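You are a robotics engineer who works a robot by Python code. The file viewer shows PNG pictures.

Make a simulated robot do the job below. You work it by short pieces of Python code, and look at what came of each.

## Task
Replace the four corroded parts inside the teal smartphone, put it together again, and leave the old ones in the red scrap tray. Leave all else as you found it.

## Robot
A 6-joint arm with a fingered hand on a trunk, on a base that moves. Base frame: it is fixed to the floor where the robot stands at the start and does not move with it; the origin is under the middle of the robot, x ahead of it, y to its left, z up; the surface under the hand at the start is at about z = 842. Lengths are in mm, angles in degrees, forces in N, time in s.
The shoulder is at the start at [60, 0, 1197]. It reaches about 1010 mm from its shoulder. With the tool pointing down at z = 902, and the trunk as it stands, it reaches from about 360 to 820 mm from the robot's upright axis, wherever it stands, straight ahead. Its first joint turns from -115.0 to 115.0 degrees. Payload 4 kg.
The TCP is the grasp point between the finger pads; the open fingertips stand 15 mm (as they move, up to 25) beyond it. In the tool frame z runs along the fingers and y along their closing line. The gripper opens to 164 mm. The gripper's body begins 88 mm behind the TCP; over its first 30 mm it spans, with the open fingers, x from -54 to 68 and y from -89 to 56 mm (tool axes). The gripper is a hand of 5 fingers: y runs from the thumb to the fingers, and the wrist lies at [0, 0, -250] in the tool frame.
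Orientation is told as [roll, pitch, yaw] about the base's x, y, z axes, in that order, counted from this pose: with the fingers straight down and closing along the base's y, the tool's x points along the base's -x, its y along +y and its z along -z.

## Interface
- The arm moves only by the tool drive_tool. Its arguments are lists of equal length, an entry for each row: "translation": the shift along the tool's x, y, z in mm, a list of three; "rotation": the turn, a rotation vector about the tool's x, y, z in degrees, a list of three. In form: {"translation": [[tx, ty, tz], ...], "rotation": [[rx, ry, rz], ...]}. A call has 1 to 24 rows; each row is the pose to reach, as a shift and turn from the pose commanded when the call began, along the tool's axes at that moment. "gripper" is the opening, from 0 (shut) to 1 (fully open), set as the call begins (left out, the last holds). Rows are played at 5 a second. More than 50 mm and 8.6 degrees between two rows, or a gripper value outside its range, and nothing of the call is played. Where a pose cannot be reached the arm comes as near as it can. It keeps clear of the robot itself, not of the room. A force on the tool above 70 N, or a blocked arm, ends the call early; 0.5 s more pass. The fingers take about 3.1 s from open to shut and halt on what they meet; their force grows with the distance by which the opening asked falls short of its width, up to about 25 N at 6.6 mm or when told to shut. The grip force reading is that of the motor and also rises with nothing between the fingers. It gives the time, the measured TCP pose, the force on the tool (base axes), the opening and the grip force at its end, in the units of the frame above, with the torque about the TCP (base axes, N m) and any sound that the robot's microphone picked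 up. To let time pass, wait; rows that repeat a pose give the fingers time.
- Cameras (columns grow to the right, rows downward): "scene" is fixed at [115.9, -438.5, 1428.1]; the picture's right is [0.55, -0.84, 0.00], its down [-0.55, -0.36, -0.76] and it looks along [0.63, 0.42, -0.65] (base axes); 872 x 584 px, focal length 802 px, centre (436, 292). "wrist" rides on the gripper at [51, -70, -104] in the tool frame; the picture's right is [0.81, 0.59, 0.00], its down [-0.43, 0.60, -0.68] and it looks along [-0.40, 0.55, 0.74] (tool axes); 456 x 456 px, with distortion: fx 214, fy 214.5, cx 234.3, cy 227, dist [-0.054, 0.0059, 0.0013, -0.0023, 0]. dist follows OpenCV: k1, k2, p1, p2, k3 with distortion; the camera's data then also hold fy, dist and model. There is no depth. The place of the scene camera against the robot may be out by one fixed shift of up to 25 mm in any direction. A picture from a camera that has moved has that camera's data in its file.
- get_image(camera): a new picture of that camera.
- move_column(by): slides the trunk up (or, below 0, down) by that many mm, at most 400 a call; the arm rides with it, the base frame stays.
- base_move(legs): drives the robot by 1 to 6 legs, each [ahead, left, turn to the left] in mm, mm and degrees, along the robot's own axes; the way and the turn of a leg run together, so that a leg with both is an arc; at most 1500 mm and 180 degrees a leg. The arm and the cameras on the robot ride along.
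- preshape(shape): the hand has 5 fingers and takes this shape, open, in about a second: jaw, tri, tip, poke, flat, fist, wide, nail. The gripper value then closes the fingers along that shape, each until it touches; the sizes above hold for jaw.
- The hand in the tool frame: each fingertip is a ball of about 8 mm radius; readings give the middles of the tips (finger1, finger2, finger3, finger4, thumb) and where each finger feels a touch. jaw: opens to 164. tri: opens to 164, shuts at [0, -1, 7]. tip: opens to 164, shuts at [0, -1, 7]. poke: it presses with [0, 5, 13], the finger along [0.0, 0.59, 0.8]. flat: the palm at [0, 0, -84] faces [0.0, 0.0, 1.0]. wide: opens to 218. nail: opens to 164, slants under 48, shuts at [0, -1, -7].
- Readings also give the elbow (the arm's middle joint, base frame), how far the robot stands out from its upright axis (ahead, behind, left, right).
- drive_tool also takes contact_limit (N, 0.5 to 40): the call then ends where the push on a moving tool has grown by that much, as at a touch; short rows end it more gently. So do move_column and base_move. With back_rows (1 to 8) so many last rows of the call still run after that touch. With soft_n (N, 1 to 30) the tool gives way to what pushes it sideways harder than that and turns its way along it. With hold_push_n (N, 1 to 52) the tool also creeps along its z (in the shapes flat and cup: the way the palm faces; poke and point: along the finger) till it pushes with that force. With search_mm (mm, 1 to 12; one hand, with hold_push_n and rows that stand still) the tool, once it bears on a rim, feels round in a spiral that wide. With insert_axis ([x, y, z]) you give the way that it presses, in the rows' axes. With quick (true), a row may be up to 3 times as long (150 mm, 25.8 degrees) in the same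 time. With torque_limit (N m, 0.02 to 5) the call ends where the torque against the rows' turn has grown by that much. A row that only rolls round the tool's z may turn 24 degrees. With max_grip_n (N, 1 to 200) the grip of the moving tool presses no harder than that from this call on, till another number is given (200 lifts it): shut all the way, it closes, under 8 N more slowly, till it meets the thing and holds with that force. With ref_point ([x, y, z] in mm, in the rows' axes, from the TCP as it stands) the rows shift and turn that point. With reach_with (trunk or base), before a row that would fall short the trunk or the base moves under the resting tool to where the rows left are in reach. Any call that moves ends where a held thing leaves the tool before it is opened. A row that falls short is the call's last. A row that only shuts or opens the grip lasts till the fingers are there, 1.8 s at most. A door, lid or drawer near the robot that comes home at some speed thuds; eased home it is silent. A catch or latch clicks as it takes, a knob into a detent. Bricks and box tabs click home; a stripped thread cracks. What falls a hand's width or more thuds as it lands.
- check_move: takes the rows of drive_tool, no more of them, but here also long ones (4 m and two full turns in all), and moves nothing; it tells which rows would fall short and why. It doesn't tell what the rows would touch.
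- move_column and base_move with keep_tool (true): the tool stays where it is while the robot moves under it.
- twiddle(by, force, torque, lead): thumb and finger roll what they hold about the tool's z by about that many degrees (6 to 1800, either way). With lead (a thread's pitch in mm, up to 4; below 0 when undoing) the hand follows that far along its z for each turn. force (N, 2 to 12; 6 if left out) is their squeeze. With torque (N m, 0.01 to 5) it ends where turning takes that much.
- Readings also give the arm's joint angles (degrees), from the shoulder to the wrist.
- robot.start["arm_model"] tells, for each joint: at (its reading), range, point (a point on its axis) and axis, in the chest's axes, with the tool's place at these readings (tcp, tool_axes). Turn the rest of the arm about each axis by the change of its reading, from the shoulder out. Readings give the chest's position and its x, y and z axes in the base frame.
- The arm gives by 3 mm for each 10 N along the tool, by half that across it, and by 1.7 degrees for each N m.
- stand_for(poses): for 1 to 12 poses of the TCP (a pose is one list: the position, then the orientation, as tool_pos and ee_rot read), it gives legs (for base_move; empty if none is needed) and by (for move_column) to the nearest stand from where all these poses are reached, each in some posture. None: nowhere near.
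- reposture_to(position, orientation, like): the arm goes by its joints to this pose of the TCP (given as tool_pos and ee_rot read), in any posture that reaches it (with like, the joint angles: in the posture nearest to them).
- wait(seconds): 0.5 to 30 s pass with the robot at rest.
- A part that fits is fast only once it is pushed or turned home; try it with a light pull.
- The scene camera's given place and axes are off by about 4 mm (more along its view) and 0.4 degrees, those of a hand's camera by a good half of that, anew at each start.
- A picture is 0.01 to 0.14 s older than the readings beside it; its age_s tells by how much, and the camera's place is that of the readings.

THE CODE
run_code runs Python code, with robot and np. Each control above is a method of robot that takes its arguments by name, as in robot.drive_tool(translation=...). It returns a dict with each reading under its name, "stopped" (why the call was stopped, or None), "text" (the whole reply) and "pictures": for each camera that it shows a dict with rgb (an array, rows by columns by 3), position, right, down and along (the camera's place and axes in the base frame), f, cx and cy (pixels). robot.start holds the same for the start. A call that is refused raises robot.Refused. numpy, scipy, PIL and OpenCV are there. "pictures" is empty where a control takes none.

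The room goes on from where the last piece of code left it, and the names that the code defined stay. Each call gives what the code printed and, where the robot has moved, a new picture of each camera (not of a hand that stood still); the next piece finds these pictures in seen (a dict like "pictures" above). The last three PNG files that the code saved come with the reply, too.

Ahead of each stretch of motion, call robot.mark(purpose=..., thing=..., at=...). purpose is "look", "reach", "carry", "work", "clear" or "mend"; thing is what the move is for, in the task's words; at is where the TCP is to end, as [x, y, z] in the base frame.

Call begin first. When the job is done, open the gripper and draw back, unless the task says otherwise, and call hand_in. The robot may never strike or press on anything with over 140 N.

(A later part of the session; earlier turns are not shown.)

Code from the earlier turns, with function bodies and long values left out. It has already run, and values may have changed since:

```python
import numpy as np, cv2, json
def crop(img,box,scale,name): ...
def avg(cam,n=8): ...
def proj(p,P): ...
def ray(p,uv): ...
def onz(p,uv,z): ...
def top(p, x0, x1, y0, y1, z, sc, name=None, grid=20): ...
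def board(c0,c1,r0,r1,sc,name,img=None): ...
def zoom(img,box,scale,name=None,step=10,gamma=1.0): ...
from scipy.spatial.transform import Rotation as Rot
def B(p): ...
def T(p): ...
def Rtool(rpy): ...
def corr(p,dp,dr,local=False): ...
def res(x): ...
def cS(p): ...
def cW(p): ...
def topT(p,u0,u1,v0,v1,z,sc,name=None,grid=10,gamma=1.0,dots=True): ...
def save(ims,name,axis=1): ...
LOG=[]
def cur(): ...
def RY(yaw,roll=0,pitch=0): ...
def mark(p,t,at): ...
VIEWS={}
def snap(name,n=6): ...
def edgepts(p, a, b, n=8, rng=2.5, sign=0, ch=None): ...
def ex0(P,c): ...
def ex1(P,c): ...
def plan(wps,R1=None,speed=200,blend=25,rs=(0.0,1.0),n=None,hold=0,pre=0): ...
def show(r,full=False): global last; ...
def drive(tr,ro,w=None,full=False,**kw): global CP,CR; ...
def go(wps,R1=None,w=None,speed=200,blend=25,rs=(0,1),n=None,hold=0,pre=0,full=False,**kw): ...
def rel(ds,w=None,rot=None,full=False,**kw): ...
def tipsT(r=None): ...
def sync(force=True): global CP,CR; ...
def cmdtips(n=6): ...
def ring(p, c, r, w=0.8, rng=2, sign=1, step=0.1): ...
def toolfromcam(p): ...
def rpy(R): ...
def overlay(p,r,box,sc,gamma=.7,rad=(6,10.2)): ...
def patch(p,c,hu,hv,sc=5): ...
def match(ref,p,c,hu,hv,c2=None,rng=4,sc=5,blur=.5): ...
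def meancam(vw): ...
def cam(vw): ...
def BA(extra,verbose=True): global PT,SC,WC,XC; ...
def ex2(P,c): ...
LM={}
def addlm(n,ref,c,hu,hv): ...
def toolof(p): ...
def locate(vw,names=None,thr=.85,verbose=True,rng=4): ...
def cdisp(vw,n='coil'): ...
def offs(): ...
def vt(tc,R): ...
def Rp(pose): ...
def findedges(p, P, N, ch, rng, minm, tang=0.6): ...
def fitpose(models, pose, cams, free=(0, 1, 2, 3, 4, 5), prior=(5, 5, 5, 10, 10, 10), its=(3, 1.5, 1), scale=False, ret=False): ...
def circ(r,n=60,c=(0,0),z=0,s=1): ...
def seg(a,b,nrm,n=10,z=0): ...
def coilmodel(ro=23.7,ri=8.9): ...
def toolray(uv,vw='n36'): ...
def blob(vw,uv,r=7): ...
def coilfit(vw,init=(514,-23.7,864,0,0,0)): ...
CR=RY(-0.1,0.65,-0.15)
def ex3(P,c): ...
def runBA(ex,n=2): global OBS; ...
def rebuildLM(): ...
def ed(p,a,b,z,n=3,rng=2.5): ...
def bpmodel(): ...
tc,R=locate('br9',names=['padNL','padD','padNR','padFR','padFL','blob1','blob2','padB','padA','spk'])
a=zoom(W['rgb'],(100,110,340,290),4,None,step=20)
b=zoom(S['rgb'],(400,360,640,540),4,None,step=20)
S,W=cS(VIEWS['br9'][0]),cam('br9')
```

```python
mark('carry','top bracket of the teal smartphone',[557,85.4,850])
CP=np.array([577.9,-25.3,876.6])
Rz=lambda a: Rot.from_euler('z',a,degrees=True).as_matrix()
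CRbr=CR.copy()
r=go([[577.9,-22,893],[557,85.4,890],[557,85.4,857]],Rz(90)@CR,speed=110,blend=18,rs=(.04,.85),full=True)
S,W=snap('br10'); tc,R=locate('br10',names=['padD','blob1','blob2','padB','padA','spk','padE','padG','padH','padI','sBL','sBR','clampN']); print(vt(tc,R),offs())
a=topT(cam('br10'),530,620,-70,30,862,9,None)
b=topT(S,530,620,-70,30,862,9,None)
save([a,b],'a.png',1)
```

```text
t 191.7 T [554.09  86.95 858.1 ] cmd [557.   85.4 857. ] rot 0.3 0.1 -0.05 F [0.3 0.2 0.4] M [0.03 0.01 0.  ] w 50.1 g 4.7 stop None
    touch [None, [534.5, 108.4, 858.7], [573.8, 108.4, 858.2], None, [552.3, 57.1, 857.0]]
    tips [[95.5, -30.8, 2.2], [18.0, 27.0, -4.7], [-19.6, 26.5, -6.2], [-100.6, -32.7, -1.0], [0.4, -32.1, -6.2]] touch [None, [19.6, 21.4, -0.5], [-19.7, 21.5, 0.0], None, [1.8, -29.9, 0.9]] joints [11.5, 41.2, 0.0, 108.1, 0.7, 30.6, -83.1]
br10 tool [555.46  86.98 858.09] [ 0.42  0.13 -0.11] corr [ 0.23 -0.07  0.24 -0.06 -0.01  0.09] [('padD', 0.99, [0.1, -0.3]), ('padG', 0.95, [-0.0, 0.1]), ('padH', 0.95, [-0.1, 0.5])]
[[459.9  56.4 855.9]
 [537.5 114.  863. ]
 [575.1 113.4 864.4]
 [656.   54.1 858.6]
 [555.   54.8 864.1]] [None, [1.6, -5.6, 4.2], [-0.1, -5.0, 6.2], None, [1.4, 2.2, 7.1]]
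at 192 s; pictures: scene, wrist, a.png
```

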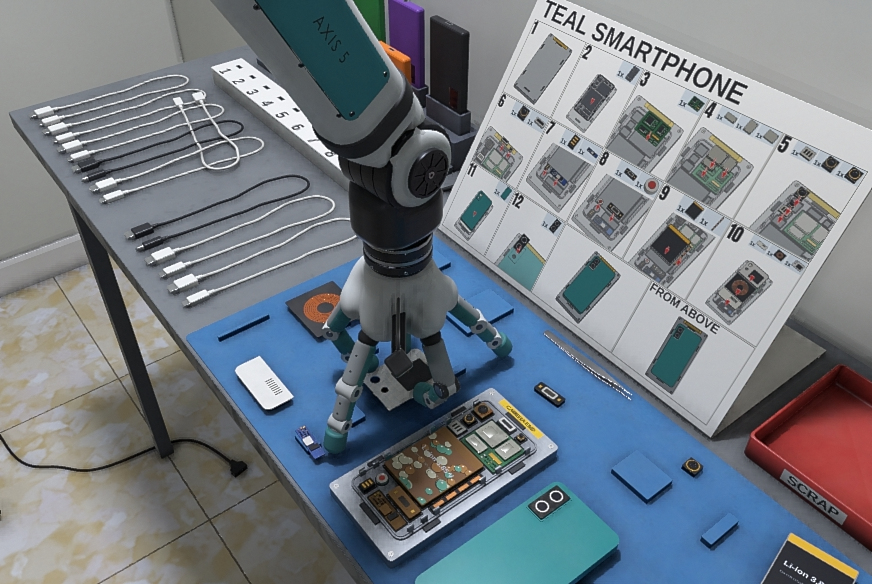

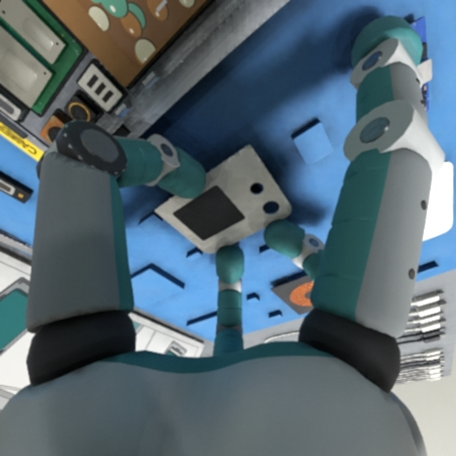

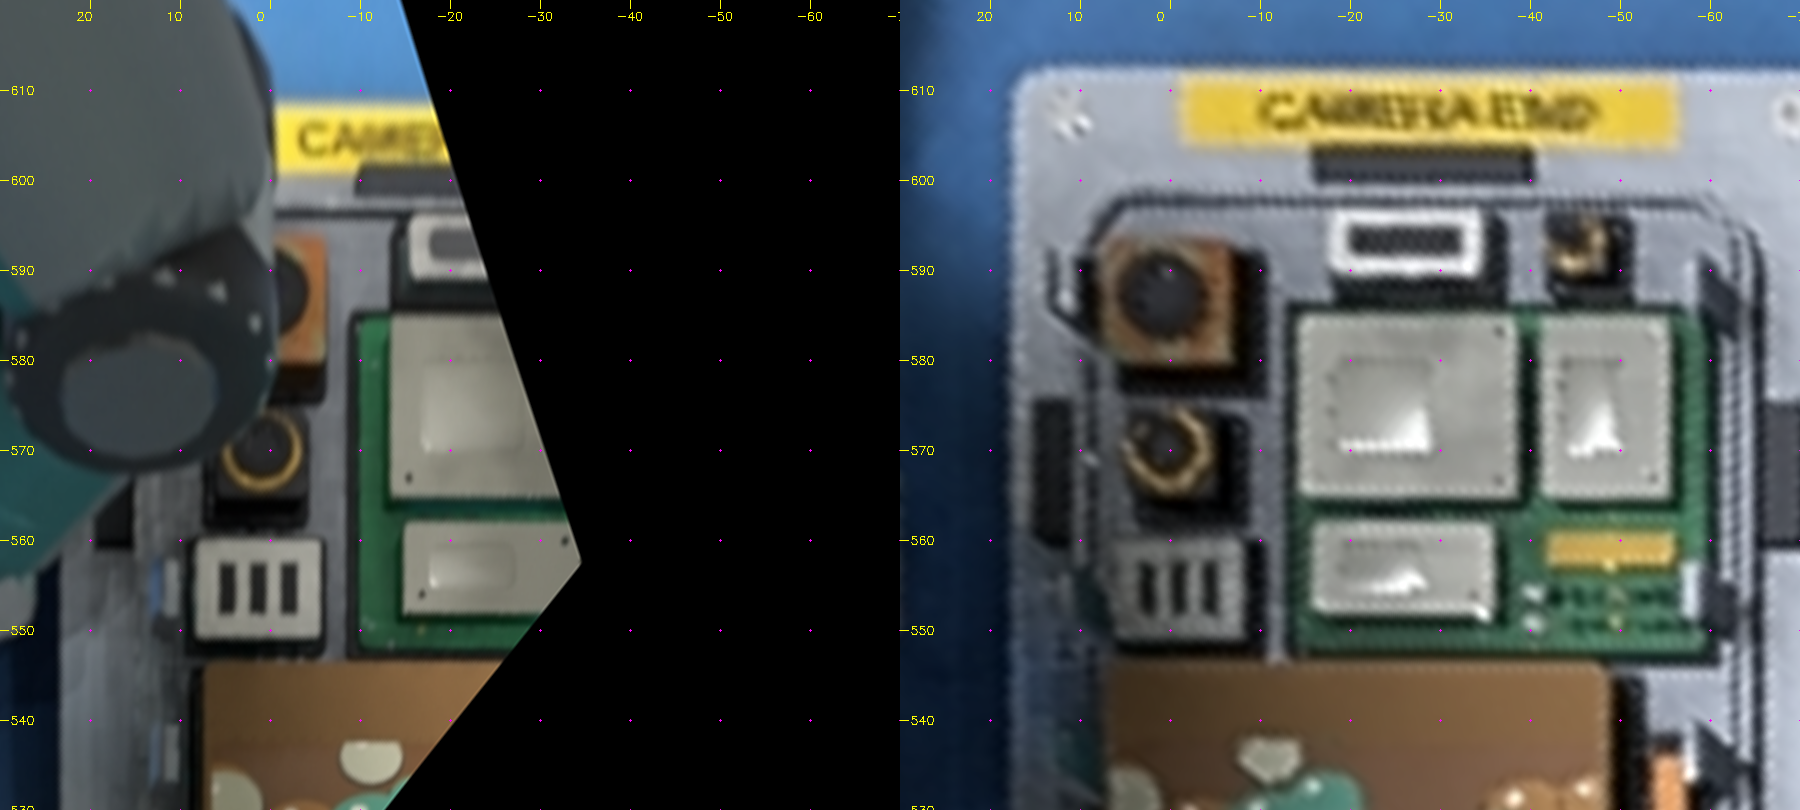

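```python
Sopen2=S; Wopen2=cam('br10')
CP=np.array([555.3,87.0,858.0])
r=rel([[1,-.6,-2],[2.2,-1.2,-4.5],[2.6,-1.4,-6],[2.6,-1.4,-7],[2.6,-1.4,-8],[2.6,-1.4,-8.8],[2.6,-1.4,-9.6],[2.6,-1.4,-10.4]],contact_limit=2.5,full=True)
S,W=snap('br11'); tc,R=locate('br11',names=['padD','blob1','blob2','padB','padA','spk','padE','padG','padH','padI','sBL','sBR','clampN']); print(vt(tc,R),offs())
```

```text
t 193.3 T [558.82  85.82 850.2 ] cmd [558.89  85.94 850.38] rot 0.3 0.1 -0.05 F [-0.5 -0.8 -0.6] M [-0.02  0.   -0.02] w 50.1 g 4.4 stop stopped in row 5: the force on the tool changed by as much as was asked; the commanded pose now lies on the row's line, as far along as the tool got
    {'stopped in row 5': "the force on the tool changed by as much as was asked; the commanded pose now lies on the row's line, as far along as the tool got"}
    touch [[463.6, 54.9, 841.3], [539.2, 109.2, 850.7], [578.8, 108.3, 850.0], None, [556.8, 56.0, 848.8]]
    tips [[96.9, -31.6, 0.7], [18.0, 27.0, -4.7], [-19.2, 26.9, -5.2], [-100.6, -32.7, -1.0], [0.4, -32.1, -6.2]] touch [[95.2, -31.1, 8.9], [19.6, 23.4, -0.3], [-20.0, 22.5, 0.3], None, [2.0, -29.8, 1.2]] joints [11.7, 42.5, 0.0, 107.1, 0.7, 30.4, -83.3]
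br11 tool [559.48  85.35 851.  ] [ 0.39  0.2  -0.05] corr [ 0.25 -0.23  0.29 -0.06 -0.02  0.13] [('padD', 0.99, [0.0, -0.4]), ('padG', 0.94, [-0.1, 0.1]), ('padH', 0.93, [-0.0, 0.3])]
[[462.6  53.8 850.4]
 [541.5 112.3 855.9]
 [578.7 112.2 856.3]
 [660.1  52.6 851.4]
 [559.1  53.2 857. ]] [[-1.7, 0.5, 8.2], [1.6, -3.6, 4.4], [-0.8, -4.4, 5.5], None, [1.6, 2.3, 7.4]]
at 193 s; pictures: scene, wrist
```

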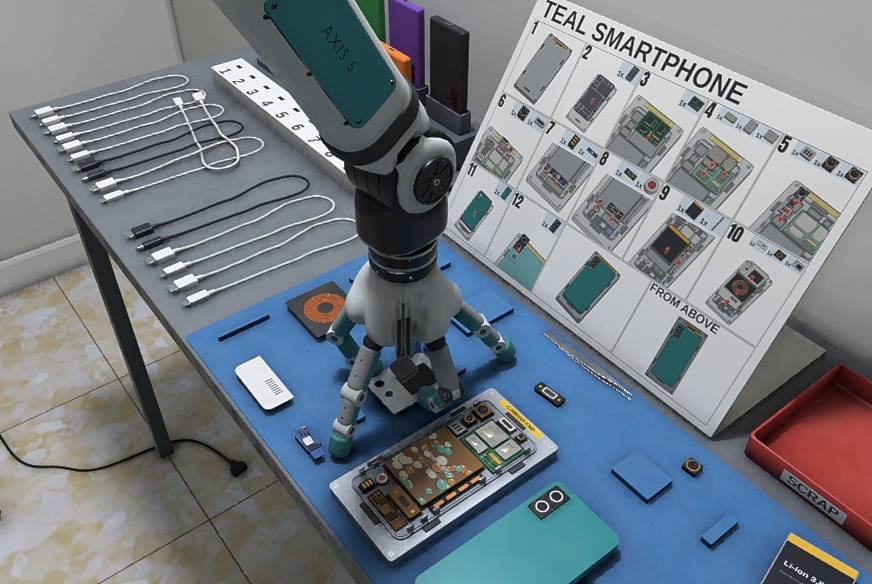

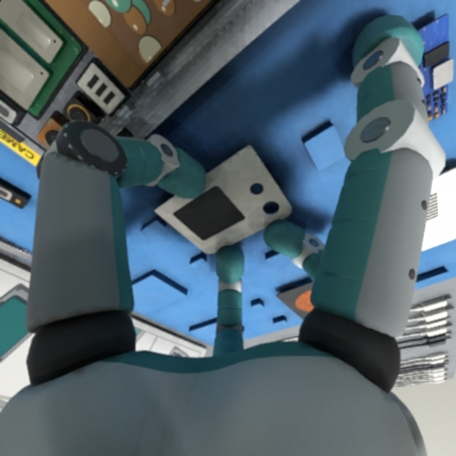

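```python
r=rel([[0,0,-.6],[0,0,-1.1],[0,0,-1.1]],full=True)
S,W=snap('br12'); tc,R=locate('br12',names=['padD','blob1','blob2','padB','padA','spk','padE','padG','padH','padI','sBL','sBR','clampN']); print(vt(tc,R),offs())
mark('clear','top bracket of the teal smartphone',[559,85.5,851])
r=rel([[0,0,0],[0,0,.3],[0,0,.8],[0,0,1.2]],w=57,max_grip_n=200,full=True)
S=cS(avg('scene',16)); Sopen2=S
a=zoom(S['rgb'],(450,390,540,450),10,None,step=10,gamma=.8)
b=zoom(S['rgb'],(650,440,740,500),10,None,step=10,gamma=.6)
save([a,b],'a.png',0)
```

```text
t 193.9 T [558.82  85.82 850.3 ] cmd [558.89  85.94 849.28] rot 0.3 0.1 -0.05 F [-0.3  0.6  0.3] M [ 0.02 -0.    0.01] w 50.1 g 4.5 stop None
    touch [[462.5, 54.4, 841.3], [540.2, 108.9, 850.1], [577.9, 107.6, 851.1], None, [556.3, 56.1, 848.6]]
    tips [[96.9, -31.6, 0.7], [18.0, 27.0, -4.7], [-19.2, 26.9, -5.2], [-100.6, -32.7, -1.0], [0.4, -32.1, -6.2]] touch [[96.3, -31.6, 9.0], [18.6, 23.1, 0.4], [-19.1, 21.8, -0.7], None, [2.5, -29.7, 1.5]] joints [11.7, 42.5, 0.0, 107.1, 0.7, 30.4, -83.4]
br12 tool [559.51  85.39 851.  ] [ 0.39  0.19 -0.04] corr [ 0.28 -0.21  0.24 -0.06 -0.02  0.12] [('padD', 0.99, [0.0, -0.3]), ('padG', 0.94, [-0.1, 0.1]), ('padH', 0.93, [-0.1, 0.4])]
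[[462.6  53.9 850.4]
 [541.5 112.4 855.9]
 [578.7 112.2 856.3]
 [660.1  52.6 851.4]
 [559.1  53.2 857. ]] [[-0.6, 0.0, 8.3], [0.6, -3.9, 5.1], [0.1, -5.1, 4.5], None, [2.1, 2.4, 7.7]]
t 195.6 T [559.58  85.45 851.6 ] cmd [558.89  85.94 850.48] rot 0.3 0.0 -0.05 F [-0.2 -0.5 -0.3] M [-0.01 -0.   -0.01] w 56.7 g 0.0 stop None
    tips [[112.3, -36.4, -10.9], [22.7, 28.9, -2.4], [-21.9, 29.1, -1.8], [-109.7, -34.8, -8.7], [0.3, -36.9, -1.7]] touch None joints [11.7, 42.3, 0.0, 107.2, 0.7, 30.4, -83.3]
at 196 s; pictures: scene, wrist, a.png
```

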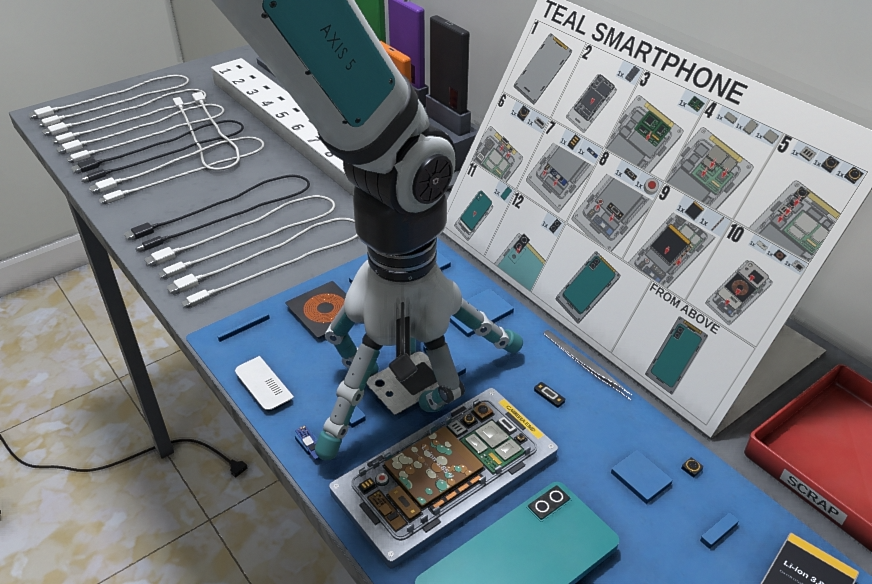

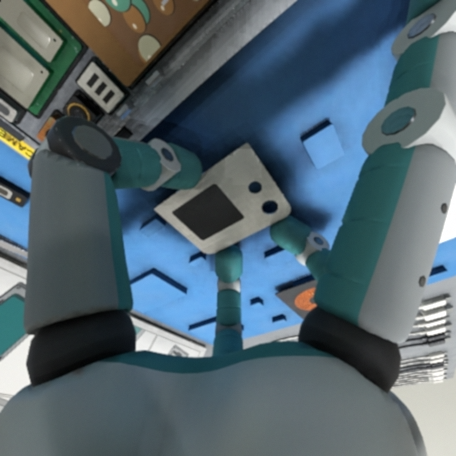

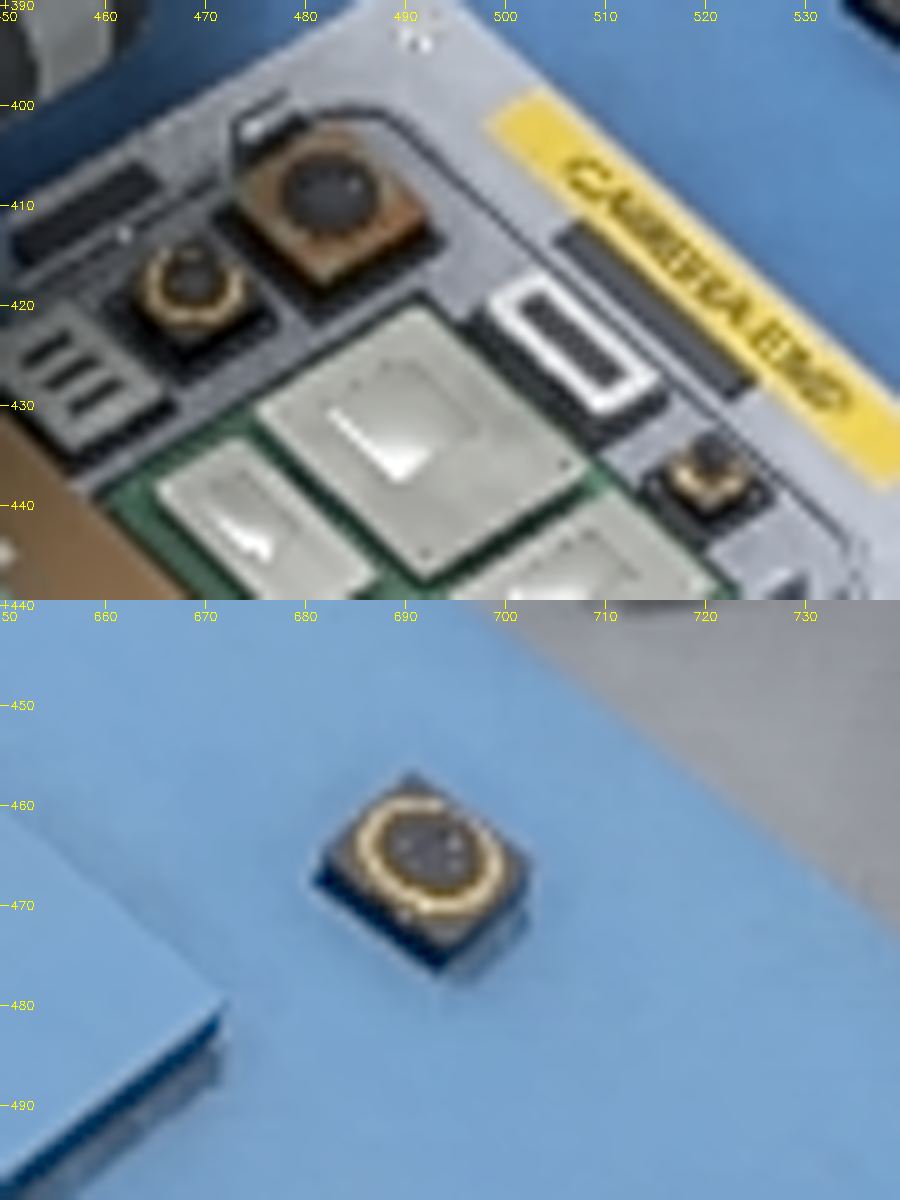

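```python
CP=np.array([559.5,85.4,851.6])
r=go([[559.5,85.4,868]],speed=70)
S,W=snap('br13'); tc,R=locate('br13',names=['padD','blob1','blob2','padB','padA','spk','padE','padG','padH','padI','sBL','sBR','clampN'])
mark('reach','corroded rear camera',[592,0.7,884])
r=go([[562,75,892],[594,0.7,892],[594,0.7,884]],RY(-90),w=27,speed=150,blend=20,rs=(.08,.95),full=True)
S,W=snap('c1',10); tc,R=locate('c1',names=['padD','blob1','blob2','padB','padA','spk','padE','padG','padH','padI','sBL','sBR','clampN']); print(vt(tc,R))
a=topT(cam('c1'),555,610,-25,25,862,16,None,grid=5)
b=topT(cam('br13'),555,610,-25,25,862,16,None,grid=5)
save([a,b],'a.png',1)
```

```text
t 196.5 T [559.36  85.48 867.8 ] cmd [559.5  85.4 868. ] rot 0.3 0.0 -0.05 F [ 0.1 -0.3  0.8] M [-0.03 -0.01  0.  ] w 56.8 g 0.1 stop None
br13 tool [559.13  85.35 868.56] [0.43 0.07 0.01] corr [-0.04 -0.15  0.14 -0.03  0.    0.08] [('padD', 0.98, [0.0, -0.6]), ('padG', 0.96, [0.0, 0.1]), ('padH', 0.96, [-0.1, 0.3])]
t 201.0 T [593.71   0.53 882.9 ] cmd [594.    0.7 884. ] rot -0.2 0.4 -89.65 F [ 0.2 -0.3 -0.8] M [ 0.02 -0.    0.  ] w 27.4 g 0.1 stop None
    tips [[109.3, -34.7, -8.4], [13.1, 17.4, -8.1], [-12.2, 16.8, -8.4], [-109.0, -35.0, -7.2], [-0.2, -21.6, -7.6]] touch None joints [21.3, 41.6, 0.0, 101.7, 0.8, 36.8, -3.4]
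c1 tool [592.82   0.42 882.96] [ -0.21   0.5  -89.53] corr [-0.71  0.23  0.05  0.03 -0.02 -0.  ] [('blob1', 0.98, [-0.0, 0.0]), ('blob2', 0.99, [-0.0, -0.0]), ('padE', 0.86, [-0.0, -0.0])]
[[ 557.3  109.4  892.4]
 [ 610.1   13.6  891.1]
 [ 609.8  -11.7  891.2]
 [ 558.7 -108.9  889.3]
 [ 571.3   -0.   890.6]]
at 201 s; pictures: scene, wrist, a.png
```

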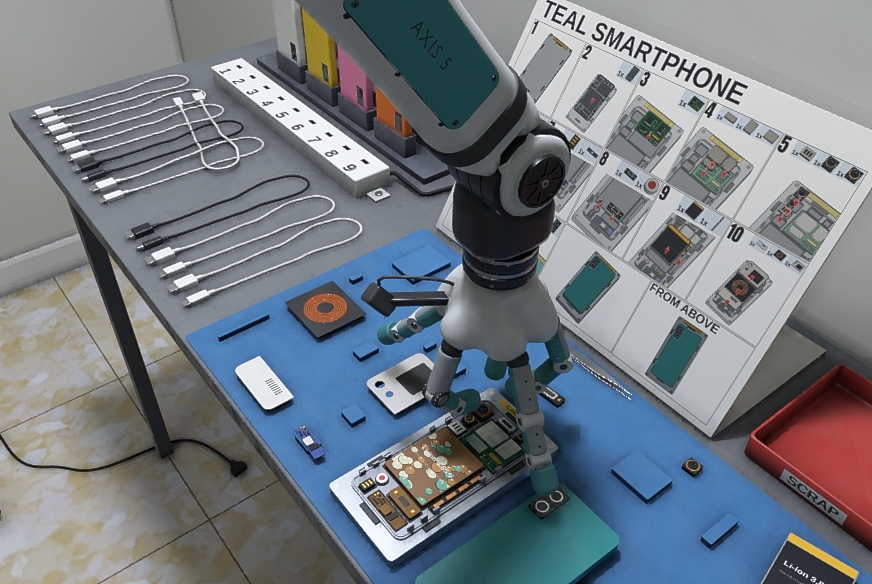

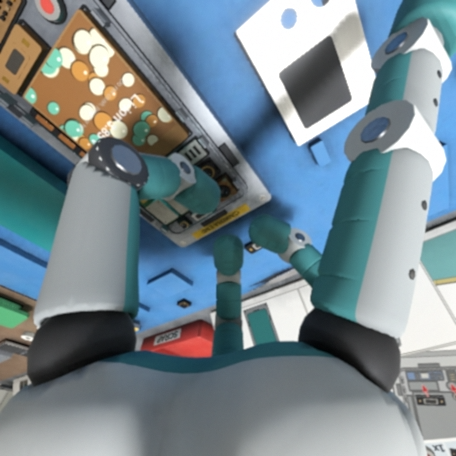

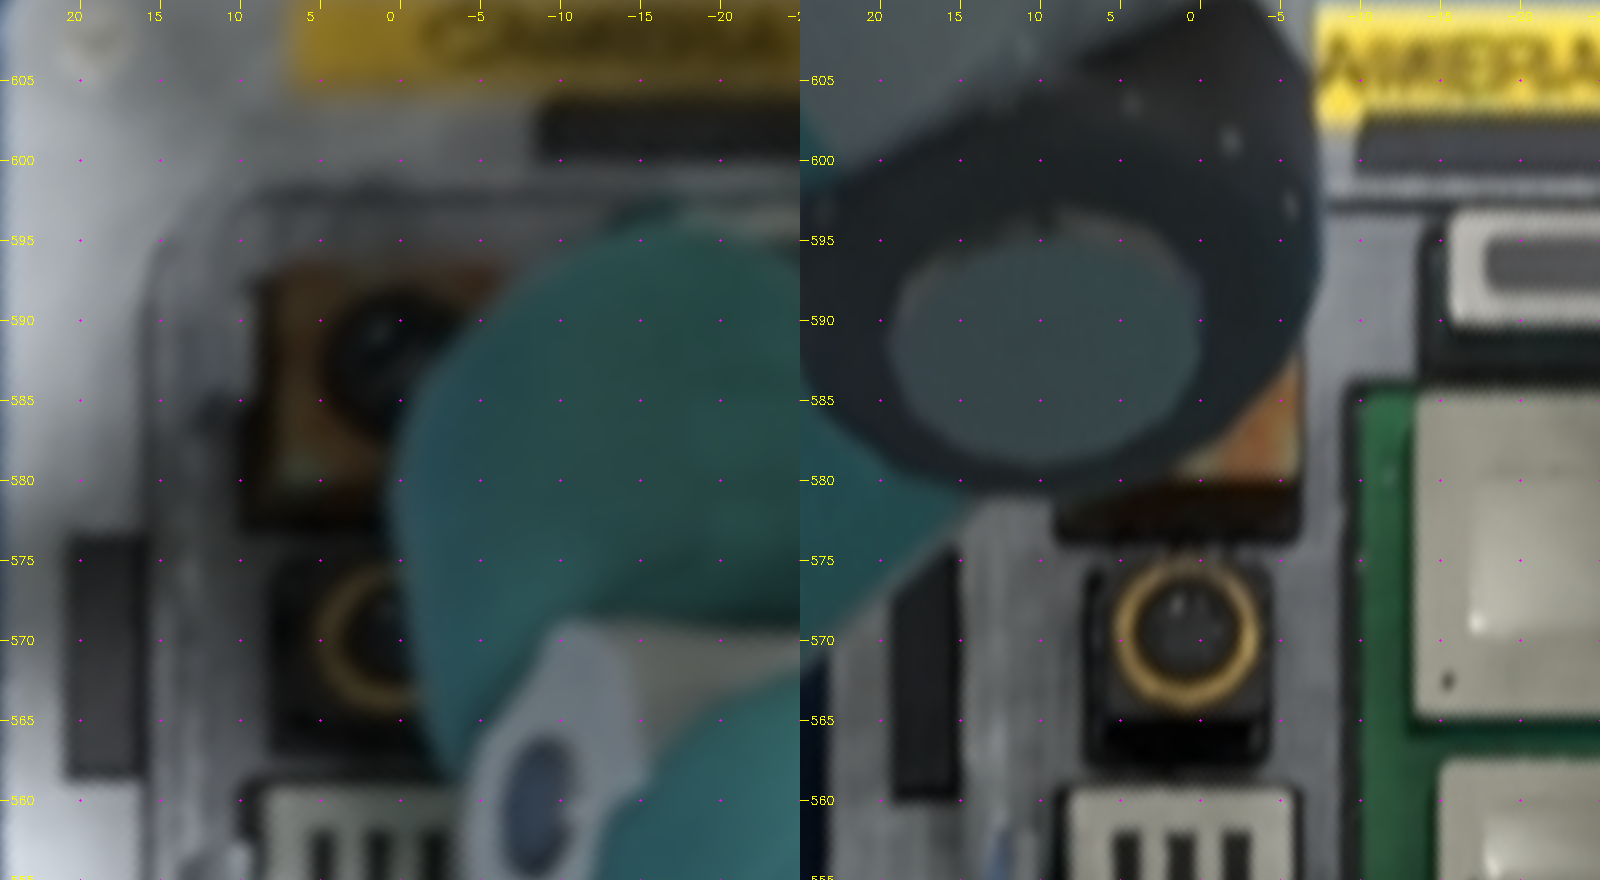

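```python
def tri(ref,others,c,hu,hv,rng=3):
    # find height on ref ray so that patch agrees in other views
    c=np.array(c,float); out=[]
    o=T(ref['position'])
    for p in others:
        cc=c.copy()
        for it in range(3):
            q,m=match(ref,p,cc,hu,hv,rng=rng)
            o2=T(p['position']); d1=(cc-o)/(cc[2]-o[2]); d2=(q-o2)/(q[2]-o2[2]); dd=(d1-d2)[:2]
            dz=((q-cc)[:2]@dd)/(dd@dd); resid=(q-cc)[:2]-dz*dd
            cc=cc+d1*dz
        out.append((cc.round(2).tolist(),round(m,2),resid.round(2).tolist()))
    return out
P13=cam('br13'); P10=cam('br10'); Pc1=cam('c1')
for n,c,hu,hv in [('ring',(570.5,.8,862),5,5),('sim',(555,1.3,861.5),5,6),('ear',(593,-21,862),3.5,5),('shield1',(565.5,-15,862),3,3),('shield2',(557,-18,862),6,5),('camcorner',(582.5,-4.5,862),3,3),('label',(606,-10,854.6),3,6)]:
    print(n,tri(Sopen2,[P13,P10,Pc1],c,hu,hv))
a=topT(Pc1,420,640,-80,130,858,4,'a.png',grid=20)
```

```text
ring [([570.74, 1.07, 861.58], 0.68, [0.23, 0.01]), ([570.85, 1.2, 861.38], 0.73, [-0.12, -0.02]), ([570.87, 1.23, 861.34], 0.37, [-0.14, 0.03])]
sim [([556.18, 2.71, 859.31], 0.89, [0.24, -0.03]), ([556.18, 2.72, 859.29], 0.93, [-0.12, 0.0]), ([555.97, 2.46, 859.7], 0.39, [-0.07, 0.02])]
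ear [([593.77, -20.23, 860.73], 0.79, [0.49, 0.1]), ([594.19, -19.8, 860.03], 0.59, [0.19, 0.06]), ([591.25, -22.75, 864.9], 0.7, [0.44, -0.03])]
shield1 [([565.99, -14.46, 861.12], 0.98, [0.53, -0.01]), ([565.97, -14.48, 861.16], 0.97, [0.13, 0.01]), ([568.42, -11.75, 856.73], 0.63, [-2.24, 0.51])]
shield2 [([557.36, -17.59, 861.33], 0.92, [0.47, -0.04]), ([557.35, -17.6, 861.35], 0.93, [0.04, 0.0]), ([555.24, -19.99, 865.26], 0.67, [-2.99, 0.83])]
camcorner [([580.98, -6.15, 864.6], 0.61, [1.36, 0.2]), ([582.76, -4.21, 861.55], 0.64, [0.4, 0.1]), ([583.28, -3.65, 860.67], 0.5, [3.0, -0.31])]
label [([602.58, -13.41, 860.13], 0.54, [-0.46, -0.12]), ([605.36, -10.64, 855.64], 0.85, [0.55, 0.22]), ([605.64, -10.36, 855.19], 0.97, [0.0, -0.0])]
at 201 s; pictures: a.png
```

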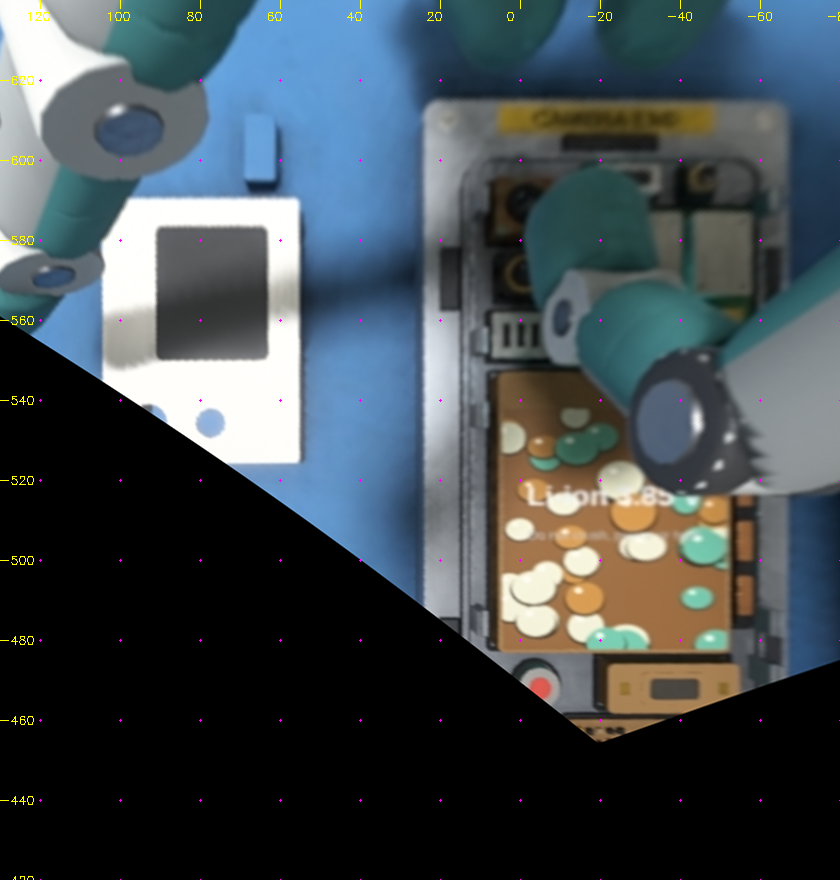

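```python
def lmfrom(n,p,c,zplane,z,hu,hv):
    q=T(onz(p,proj(p,B([c[0],c[1],zplane])),z)); addlm(n,p,q,hu,hv); return q
for n,c,z,hu,hv in [('brkA',(582,64),849.5,7,7),('brkB',(551,64),849.5,6,6),('brkC',(583,90),849.5,6,6),('padS',(603,65),848.3,9,7),('scrFL',(610,18),854.6,6,6),('clampL',(568,17),857,10,5),('labL',(610,0),854.6,5,9),('scrFR',(610,-61),854.6,6,6)]:
    q=lmfrom(n,Pc1,c,858,z,hu,hv); print(n,q.round(1),match(Pc1,Sopen2,q,hu,hv,rng=3)[0]-q,round(match(Pc1,Sopen2,q,hu,hv,rng=3)[1],2))
for n in ['coil','grill','h1','h2','padNL','padNR','padFR','padFL']: LM.pop(n,None)
mark('reach','corroded rear camera',[588.6,0.9,859])
CP=np.array([592.9,0.4,883.0]); Rcam=RY(-90.3,-2.7,5)
r=go([[588.8,0.9,870],[588.8,0.9,864.5]],Rcam,w=13.5,speed=50,blend=5,rs=(0,.8),hold=1,full=True)
S,W=snap('c2',8); tc,R=locate('c2'); print(vt(tc,R))
a=topT(cam('c2'),555,610,-25,25,861.6,16,None,grid=5,gamma=.7)
b=topT(S,555,610,-25,25,861.6,16,None,grid=5,gamma=.7)
save([a,b],'a.png',1)
```

```text
brkA [585.7  64.8 849.5] [-2.65856897  0.42889466  0.        ] 0.9
brkB [552.6  64.8 849.5] [0.3359306  0.22655897 0.        ] 0.97
brkC [586.7  92.5 849.5] [0.91496899 1.2843608  0.        ] 0.97
padS [608.8  66.  848.3] [ 3.         -0.42953552  0.        ] 0.64
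scrFL [612.2  17.1 854.6] [ 0.80751147 -2.00465701  0.        ] 0.63
clampL [568.3  16.7 857. ] [-2.35019256 -0.93736489  0.        ] 0.44
labL [612.2  -1.4 854.6] [-0.19272223 -0.75450726  0.        ] 0.89
scrFR [612.2 -64.  854.6] [ 0.27519972 -1.73594102  0.        ] 0.83
t 202.1 T [589.59   1.13 863.4 ] cmd [588.8   0.9 864.5] rot -4.9 -2.4 -89.95 F [-0.5 -0.5 -0.3] M [-0.02 -0.01  0.01] w 13.9 g 0.0 stop None
    tips [[110.9, -35.7, -9.8], [6.5, 10.0, -8.8], [-7.9, 9.8, -9.5], [-108.8, -36.4, -6.8], [0.1, -12.6, -9.6]] touch None joints [19.8, 45.8, 0.0, 97.6, -3.7, 41.5, 2.1]
c2 tool [589.57   1.8  864.26] [ -4.86  -2.49 -89.89] corr [ 0.34  0.35  0.36  0.02 -0.01 -0.  ] [('blob1', 0.98, [0.0, 0.0]), ('blob2', 0.99, [-0.1, 0.1]), ('brkA', 0.99, [0.2, -0.1]), ('brkB', 1.0, [0.2, 0.1]), ('padS', 0.99, [-0.3, -0.1]), ('clampL', 0.97, [0.1, -0.0]), ('scrFR', 0.93, [-0.1, -0.0])]
[[ 554.6  113.1  872.2]
 [ 600.3    8.7  871.9]
 [ 600.2   -5.7  873.2]
 [ 554.1 -106.5  878.8]
 [ 577.8    2.3  874.9]]
at 202 s; pictures: scene, wrist, a.png
```

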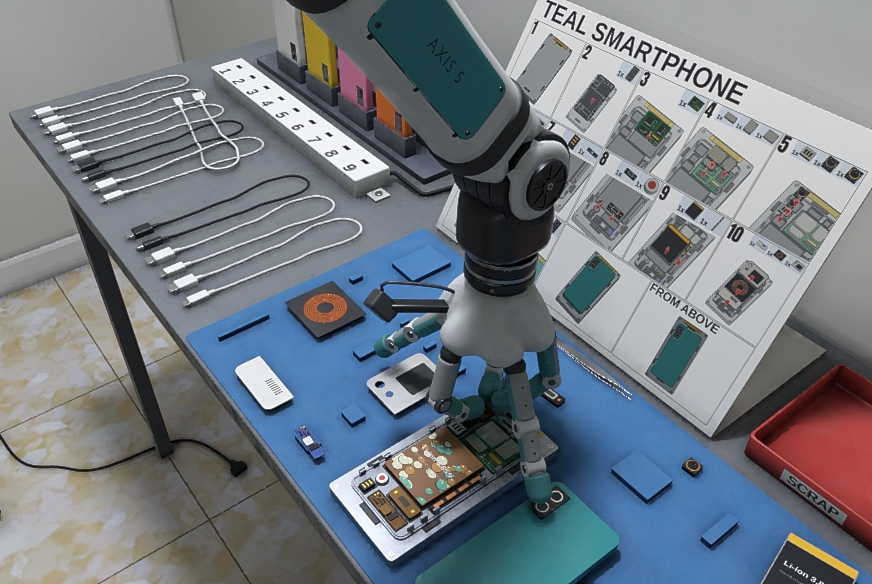

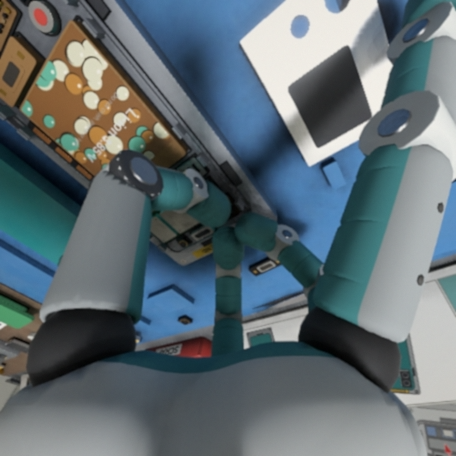

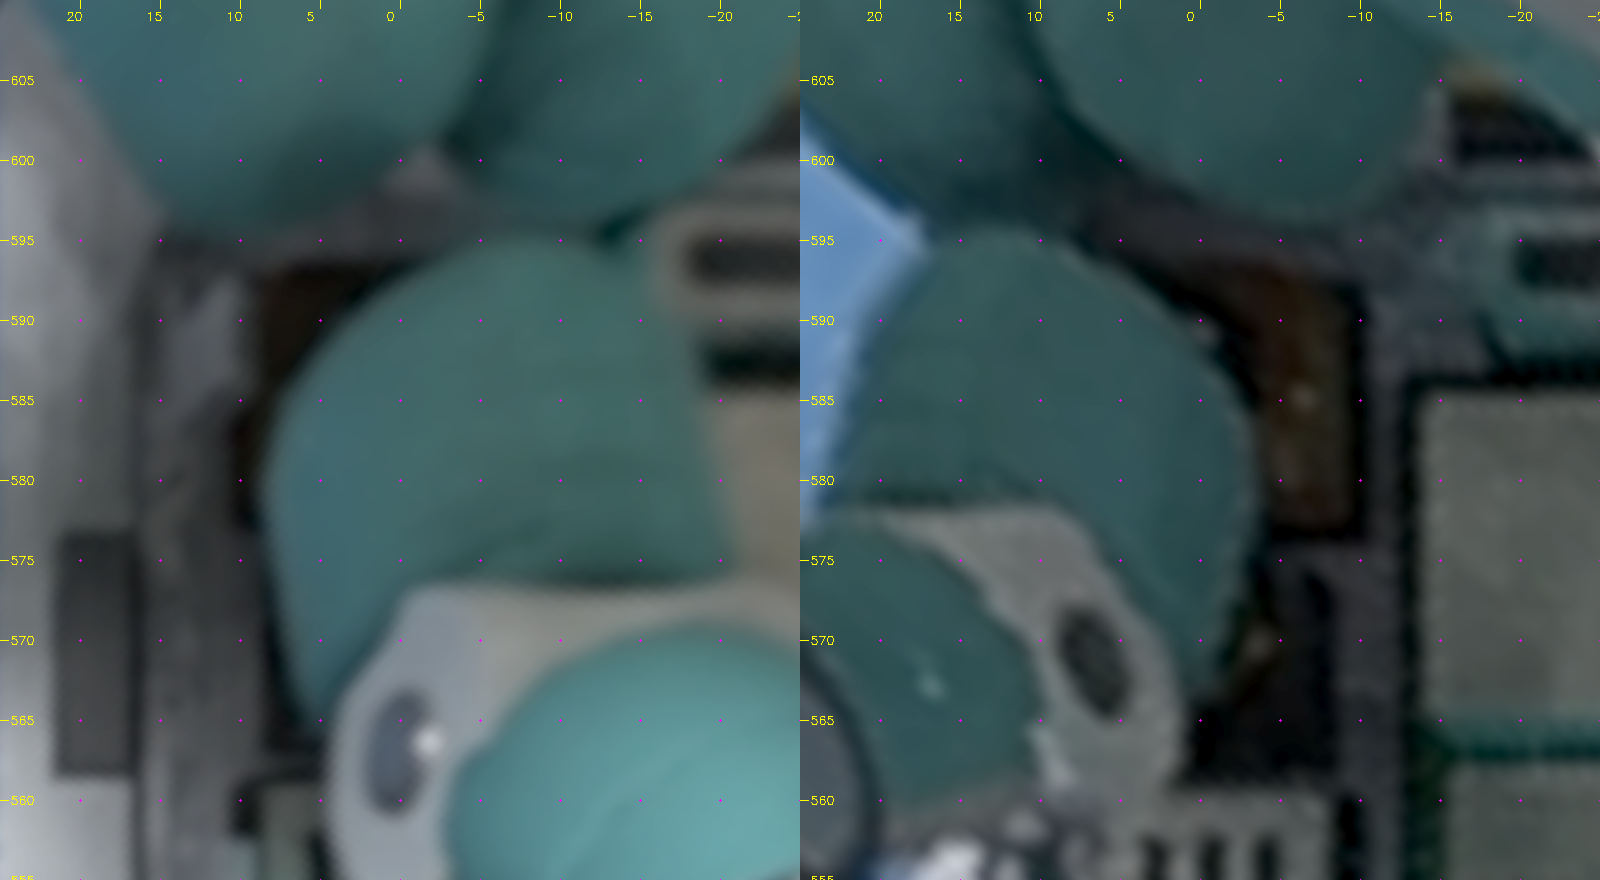

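```python
CP=np.array([589.57,1.8,864.0])
r=rel([[-.5,-.5,-.8],[-1,-.9,-1.8],[-1.1,-.9,-2.6],[-1.1,-.9,-2.6]],w=19,full=True)
S,W=snap('c3',8); tc,R=locate('c3'); print(vt(tc,R))
```

```text
t 203.0 T [588.68   0.71 861.9 ] cmd [588.47   0.9  861.4 ] rot -4.9 -2.4 -89.95 F [-0.1 -0.4  0.1] M [ 0.   -0.01  0.01] w 18.9 g 0.0 stop None
    tips [[113.1, -37.6, -10.7], [10.0, 13.8, -7.0], [-10.4, 14.4, -6.2], [-113.3, -37.5, -11.4], [0.0, -17.4, -8.1]] touch None joints [19.9, 45.9, 0.0, 97.7, -3.8, 41.2, 2.0]
c3 tool [588.81   0.63 862.32] [ -4.92  -2.4  -89.89] corr [-0.07 -0.84  0.41 -0.03 -0.06 -0.02] [('blob1', 0.98, [0.0, 0.0]), ('blob2', 0.99, [-0.1, 0.1]), ('brkA', 0.99, [0.1, -0.1]), ('brkB', 1.0, [0.1, 0.1]), ('padS', 0.99, [-0.2, -0.1]), ('clampL', 0.97, [-0.0, -0.0]), ('scrFR', 0.93, [-0.2, 0.1])]
[[ 552.   114.1  871.5]
 [ 603.1   10.9  867.7]
 [ 603.7   -9.5  867.7]
 [ 552.6 -112.   881.6]
 [ 572.2    1.   871.9]]
at 203 s; pictures: scene, wrist
```

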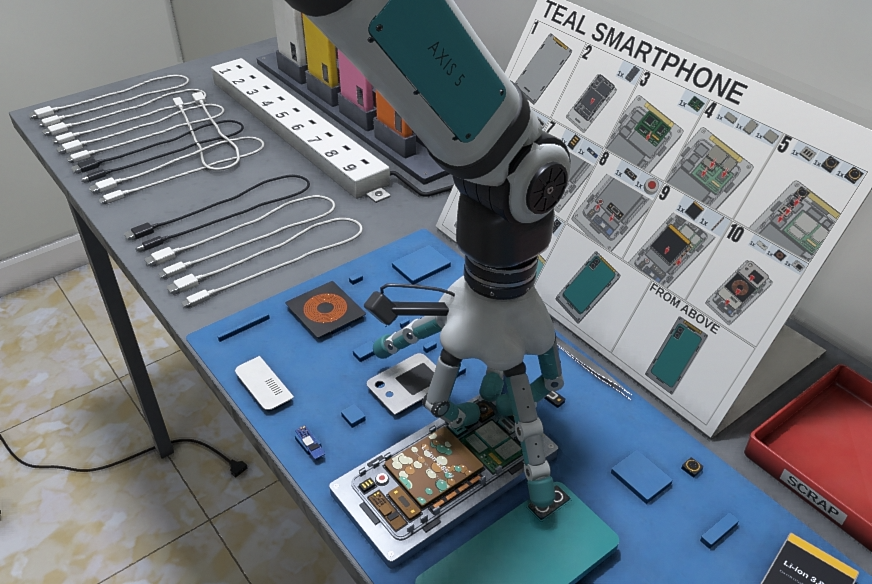

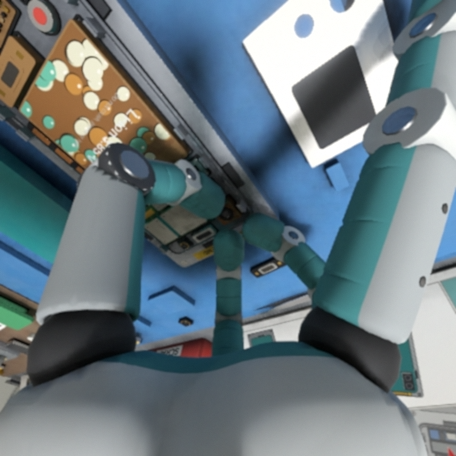

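```python
r=rel([[-.1,.1,0],[-.2,.2,-.3],[-.2,.2,-.6],[-.2,.2,-.9],[-.2,.2,-.9]],w=18,full=True)
S,W=snap('c4',8); tc,R=locate('c4'); print(vt(tc,R))
```

```text
t 204.2 T [588.2    1.18 861.3 ] cmd [588.27   1.1  860.5 ] rot -4.9 -2.4 -89.95 F [ 0.3 -0.5  0.2] M [-0.01  0.03 -0.01] w 18.0 g 0.0 stop None
    touch [None, None, None, None, [575.8, 5.8, 861.9]]
    tips [[113.1, -37.6, -10.7], [10.0, 13.8, -7.0], [-10.4, 14.4, -6.2], [-113.3, -37.5, -11.4], [0.0, -16.8, -7.9]] touch [None, None, None, None, [4.6, -12.4, 0.3]] joints [19.9, 45.9, 0.0, 97.8, -3.8, 41.1, 2.0]
c4 tool [587.98   0.88 861.75] [ -4.92  -2.47 -89.89] corr [ 0.02 -0.47 -0.12 -0.01 -0.04 -0.01] [('blob1', 0.98, [0.1, -0.0]), ('blob2', 0.99, [-0.1, -0.0]), ('brkA', 1.0, [0.1, -0.1]), ('brkB', 1.0, [0.0, 0.1]), ('padS', 0.98, [-0.3, -0.1]), ('clampL', 0.97, [0.1, 0.3]), ('scrFR', 0.94, [-0.1, -0.0])]
[[ 551.2  114.4  870.8]
 [ 602.3   11.2  867.1]
 [ 602.9   -9.3  867.1]
 [ 551.8 -111.8  881.2]
 [ 571.9    1.3  871.1]]
at 204 s; pictures: scene, wrist
```

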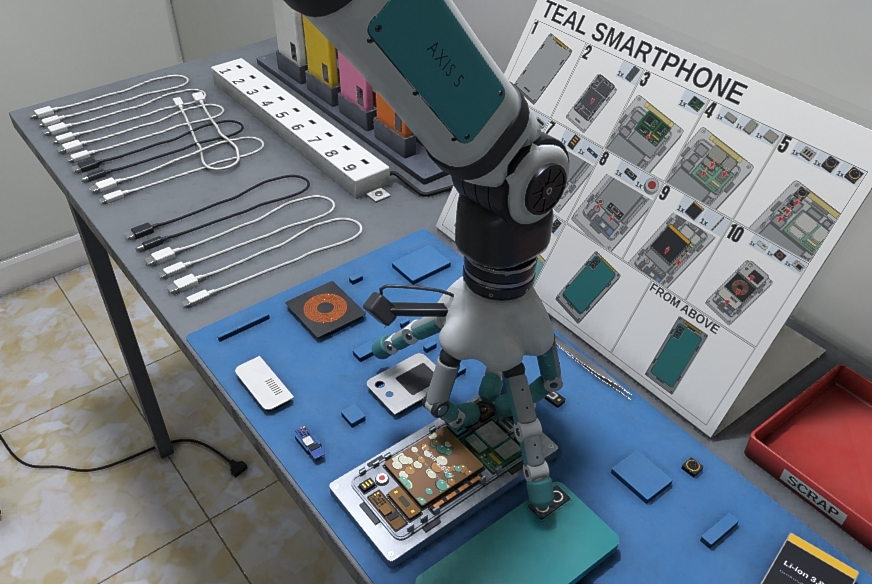

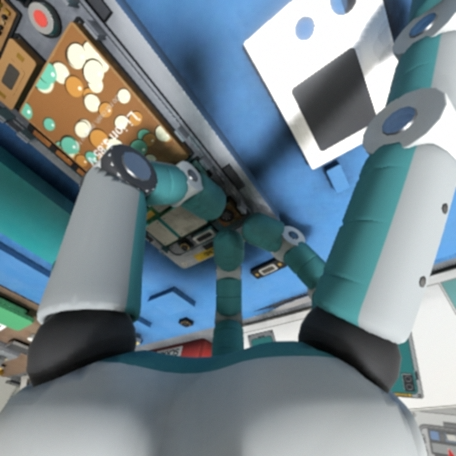

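```python
def tool2px(vw,P):
    p=cam(vw); tc,R=toolof(p); return proj(p,B(tc)+np.array(P,float)@R.T)
ims=[]
for vw in ['c1','c2','c4']:
    W=VIEWS[vw][1]; im=zoom(W['rgb'],(170,165,300,285),5,None,step=0,gamma=.7)
    for f in np.array(VIEWS[vw][2]['fingertips'])[[1,2,4]]:
        uv=tool2px(vw,f); d=np.linalg.norm(f-np.array([51,-70,-104]))
        c=((uv-[170,165]+.5)*5).astype(int); cv2.circle(im,tuple(map(int,c)),int(214*10/d*5),(255,255,0),1); cv2.circle(im,tuple(map(int,c)),2,(255,0,0),-1)
    ims.append(im)
save(ims,'a.png',1)
for L in LOG:
    if L['width']<48 and L['grasp_force']<1: print(L['time'],L['width'],L['fingertips'][1],L['fingertips'][2],L['fingertips'][4])
```

```text
57.1 40.1 [10.7, 14.3, 7.1] [-9.3, 13.9, 6.1] [-0.3, -38.8, 6.5]
81.7 47.0 [17.8, 24.8, -6.9] [-18.4, 24.5, -7.0] [0.4, -31.3, -7.3]
82.6 36.2 [15.9, 21.3, -7.5] [-15.7, 20.9, -7.6] [-0.2, -25.9, -7.2]
146.8 38.3 [15.8, 22.2, -7.9] [-15.6, 22.1, -7.3] [-0.9, -26.9, -6.8]
147.7 38.3 [15.8, 22.2, -7.9] [-15.6, 22.1, -7.3] [-0.9, -26.9, -6.8]
149.2 38.5 [15.8, 22.2, -7.9] [-15.6, 22.1, -8.1] [-0.9, -26.9, -6.8]
159.4 39.3 [16.1, 22.9, -7.9] [-16.7, 24.0, -7.5] [0.5, -28.0, -7.1]
160.2 39.3 [16.1, 22.9, -7.9] [-16.7, 24.0, -7.5] [0.5, -28.0, -7.1]
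201.0 27.4 [13.1, 17.4, -8.1] [-12.2, 16.8, -8.4] [-0.2, -21.6, -7.6]
202.1 13.9 [6.5, 10.0, -8.8] [-7.9, 9.8, -9.5] [0.1, -12.6, -9.6]
203.0 18.9 [10.0, 13.8, -7.0] [-10.4, 14.4, -6.2] [0.0, -17.4, -8.1]
204.2 18.0 [10.0, 13.8, -7.0] [-10.4, 14.4, -6.2] [0.0, -16.8, -7.9]
at 204 s; pictures: a.png
```

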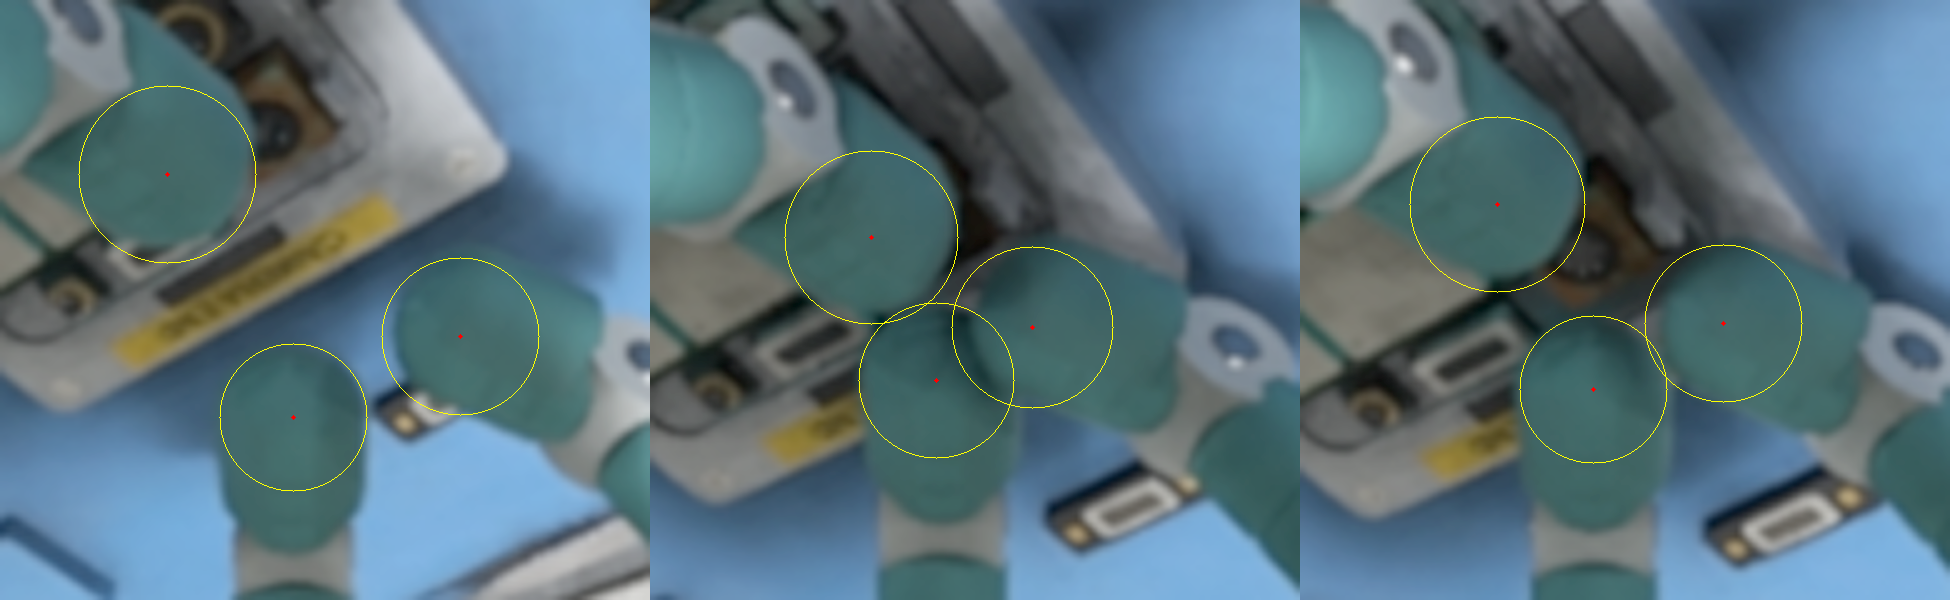

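```python
r=rel([[.3,0,.3],[.7,0,.3],[.8,0,.2],[.8,0,0],[.8,0,0]],w=15.8,full=True)
S,W=snap('c5',8); tc,R=locate('c5'); print(vt(tc,R),offs())
```

```text
t 205.4 T [589.59   1.13 861.  ] cmd [589.07   1.1  860.5 ] rot -4.9 -2.4 -89.95 F [-0.9  0.1  2.7] M [0.03 0.03 0.  ] w 15.3 g 0.1 stop None
    touch [None, None, None, None, [579.9, 6.1, 862.2]]
    tips [[113.1, -37.6, -10.7], [8.6, 12.3, -7.3], [-9.4, 13.6, -7.5], [-113.3, -37.5, -11.4], [0.3, -14.4, -8.5]] touch [None, None, None, None, [4.9, -9.8, -0.6]] joints [19.9, 46.1, 0.0, 97.4, -3.7, 41.3, 2.0]
c5 tool [589.76   0.68 861.92] [ -4.83  -2.47 -89.88] corr [ 0.11 -0.38 -0.35  0.01 -0.01  0.03] [('blob1', 0.98, [0.0, -0.0]), ('blob2', 0.99, [-0.1, 0.0]), ('brkA', 0.99, [0.1, -0.1]), ('brkB', 1.0, [-0.0, 0.2]), ('padS', 0.94, [0.0, 0.1]), ('clampL', 0.97, [0.0, -0.0]), ('scrFR', 0.93, [-0.1, -0.2])]
[[ 553.   114.2  870.9]
 [ 602.6    9.6  867.8]
 [ 604.    -8.4  868.6]
 [ 553.6 -112.   881.3]
 [ 576.1    1.4  871.6]] [None, None, None, None, [4.6, 4.6, 7.9]]
at 205 s; pictures: scene, wrist
```

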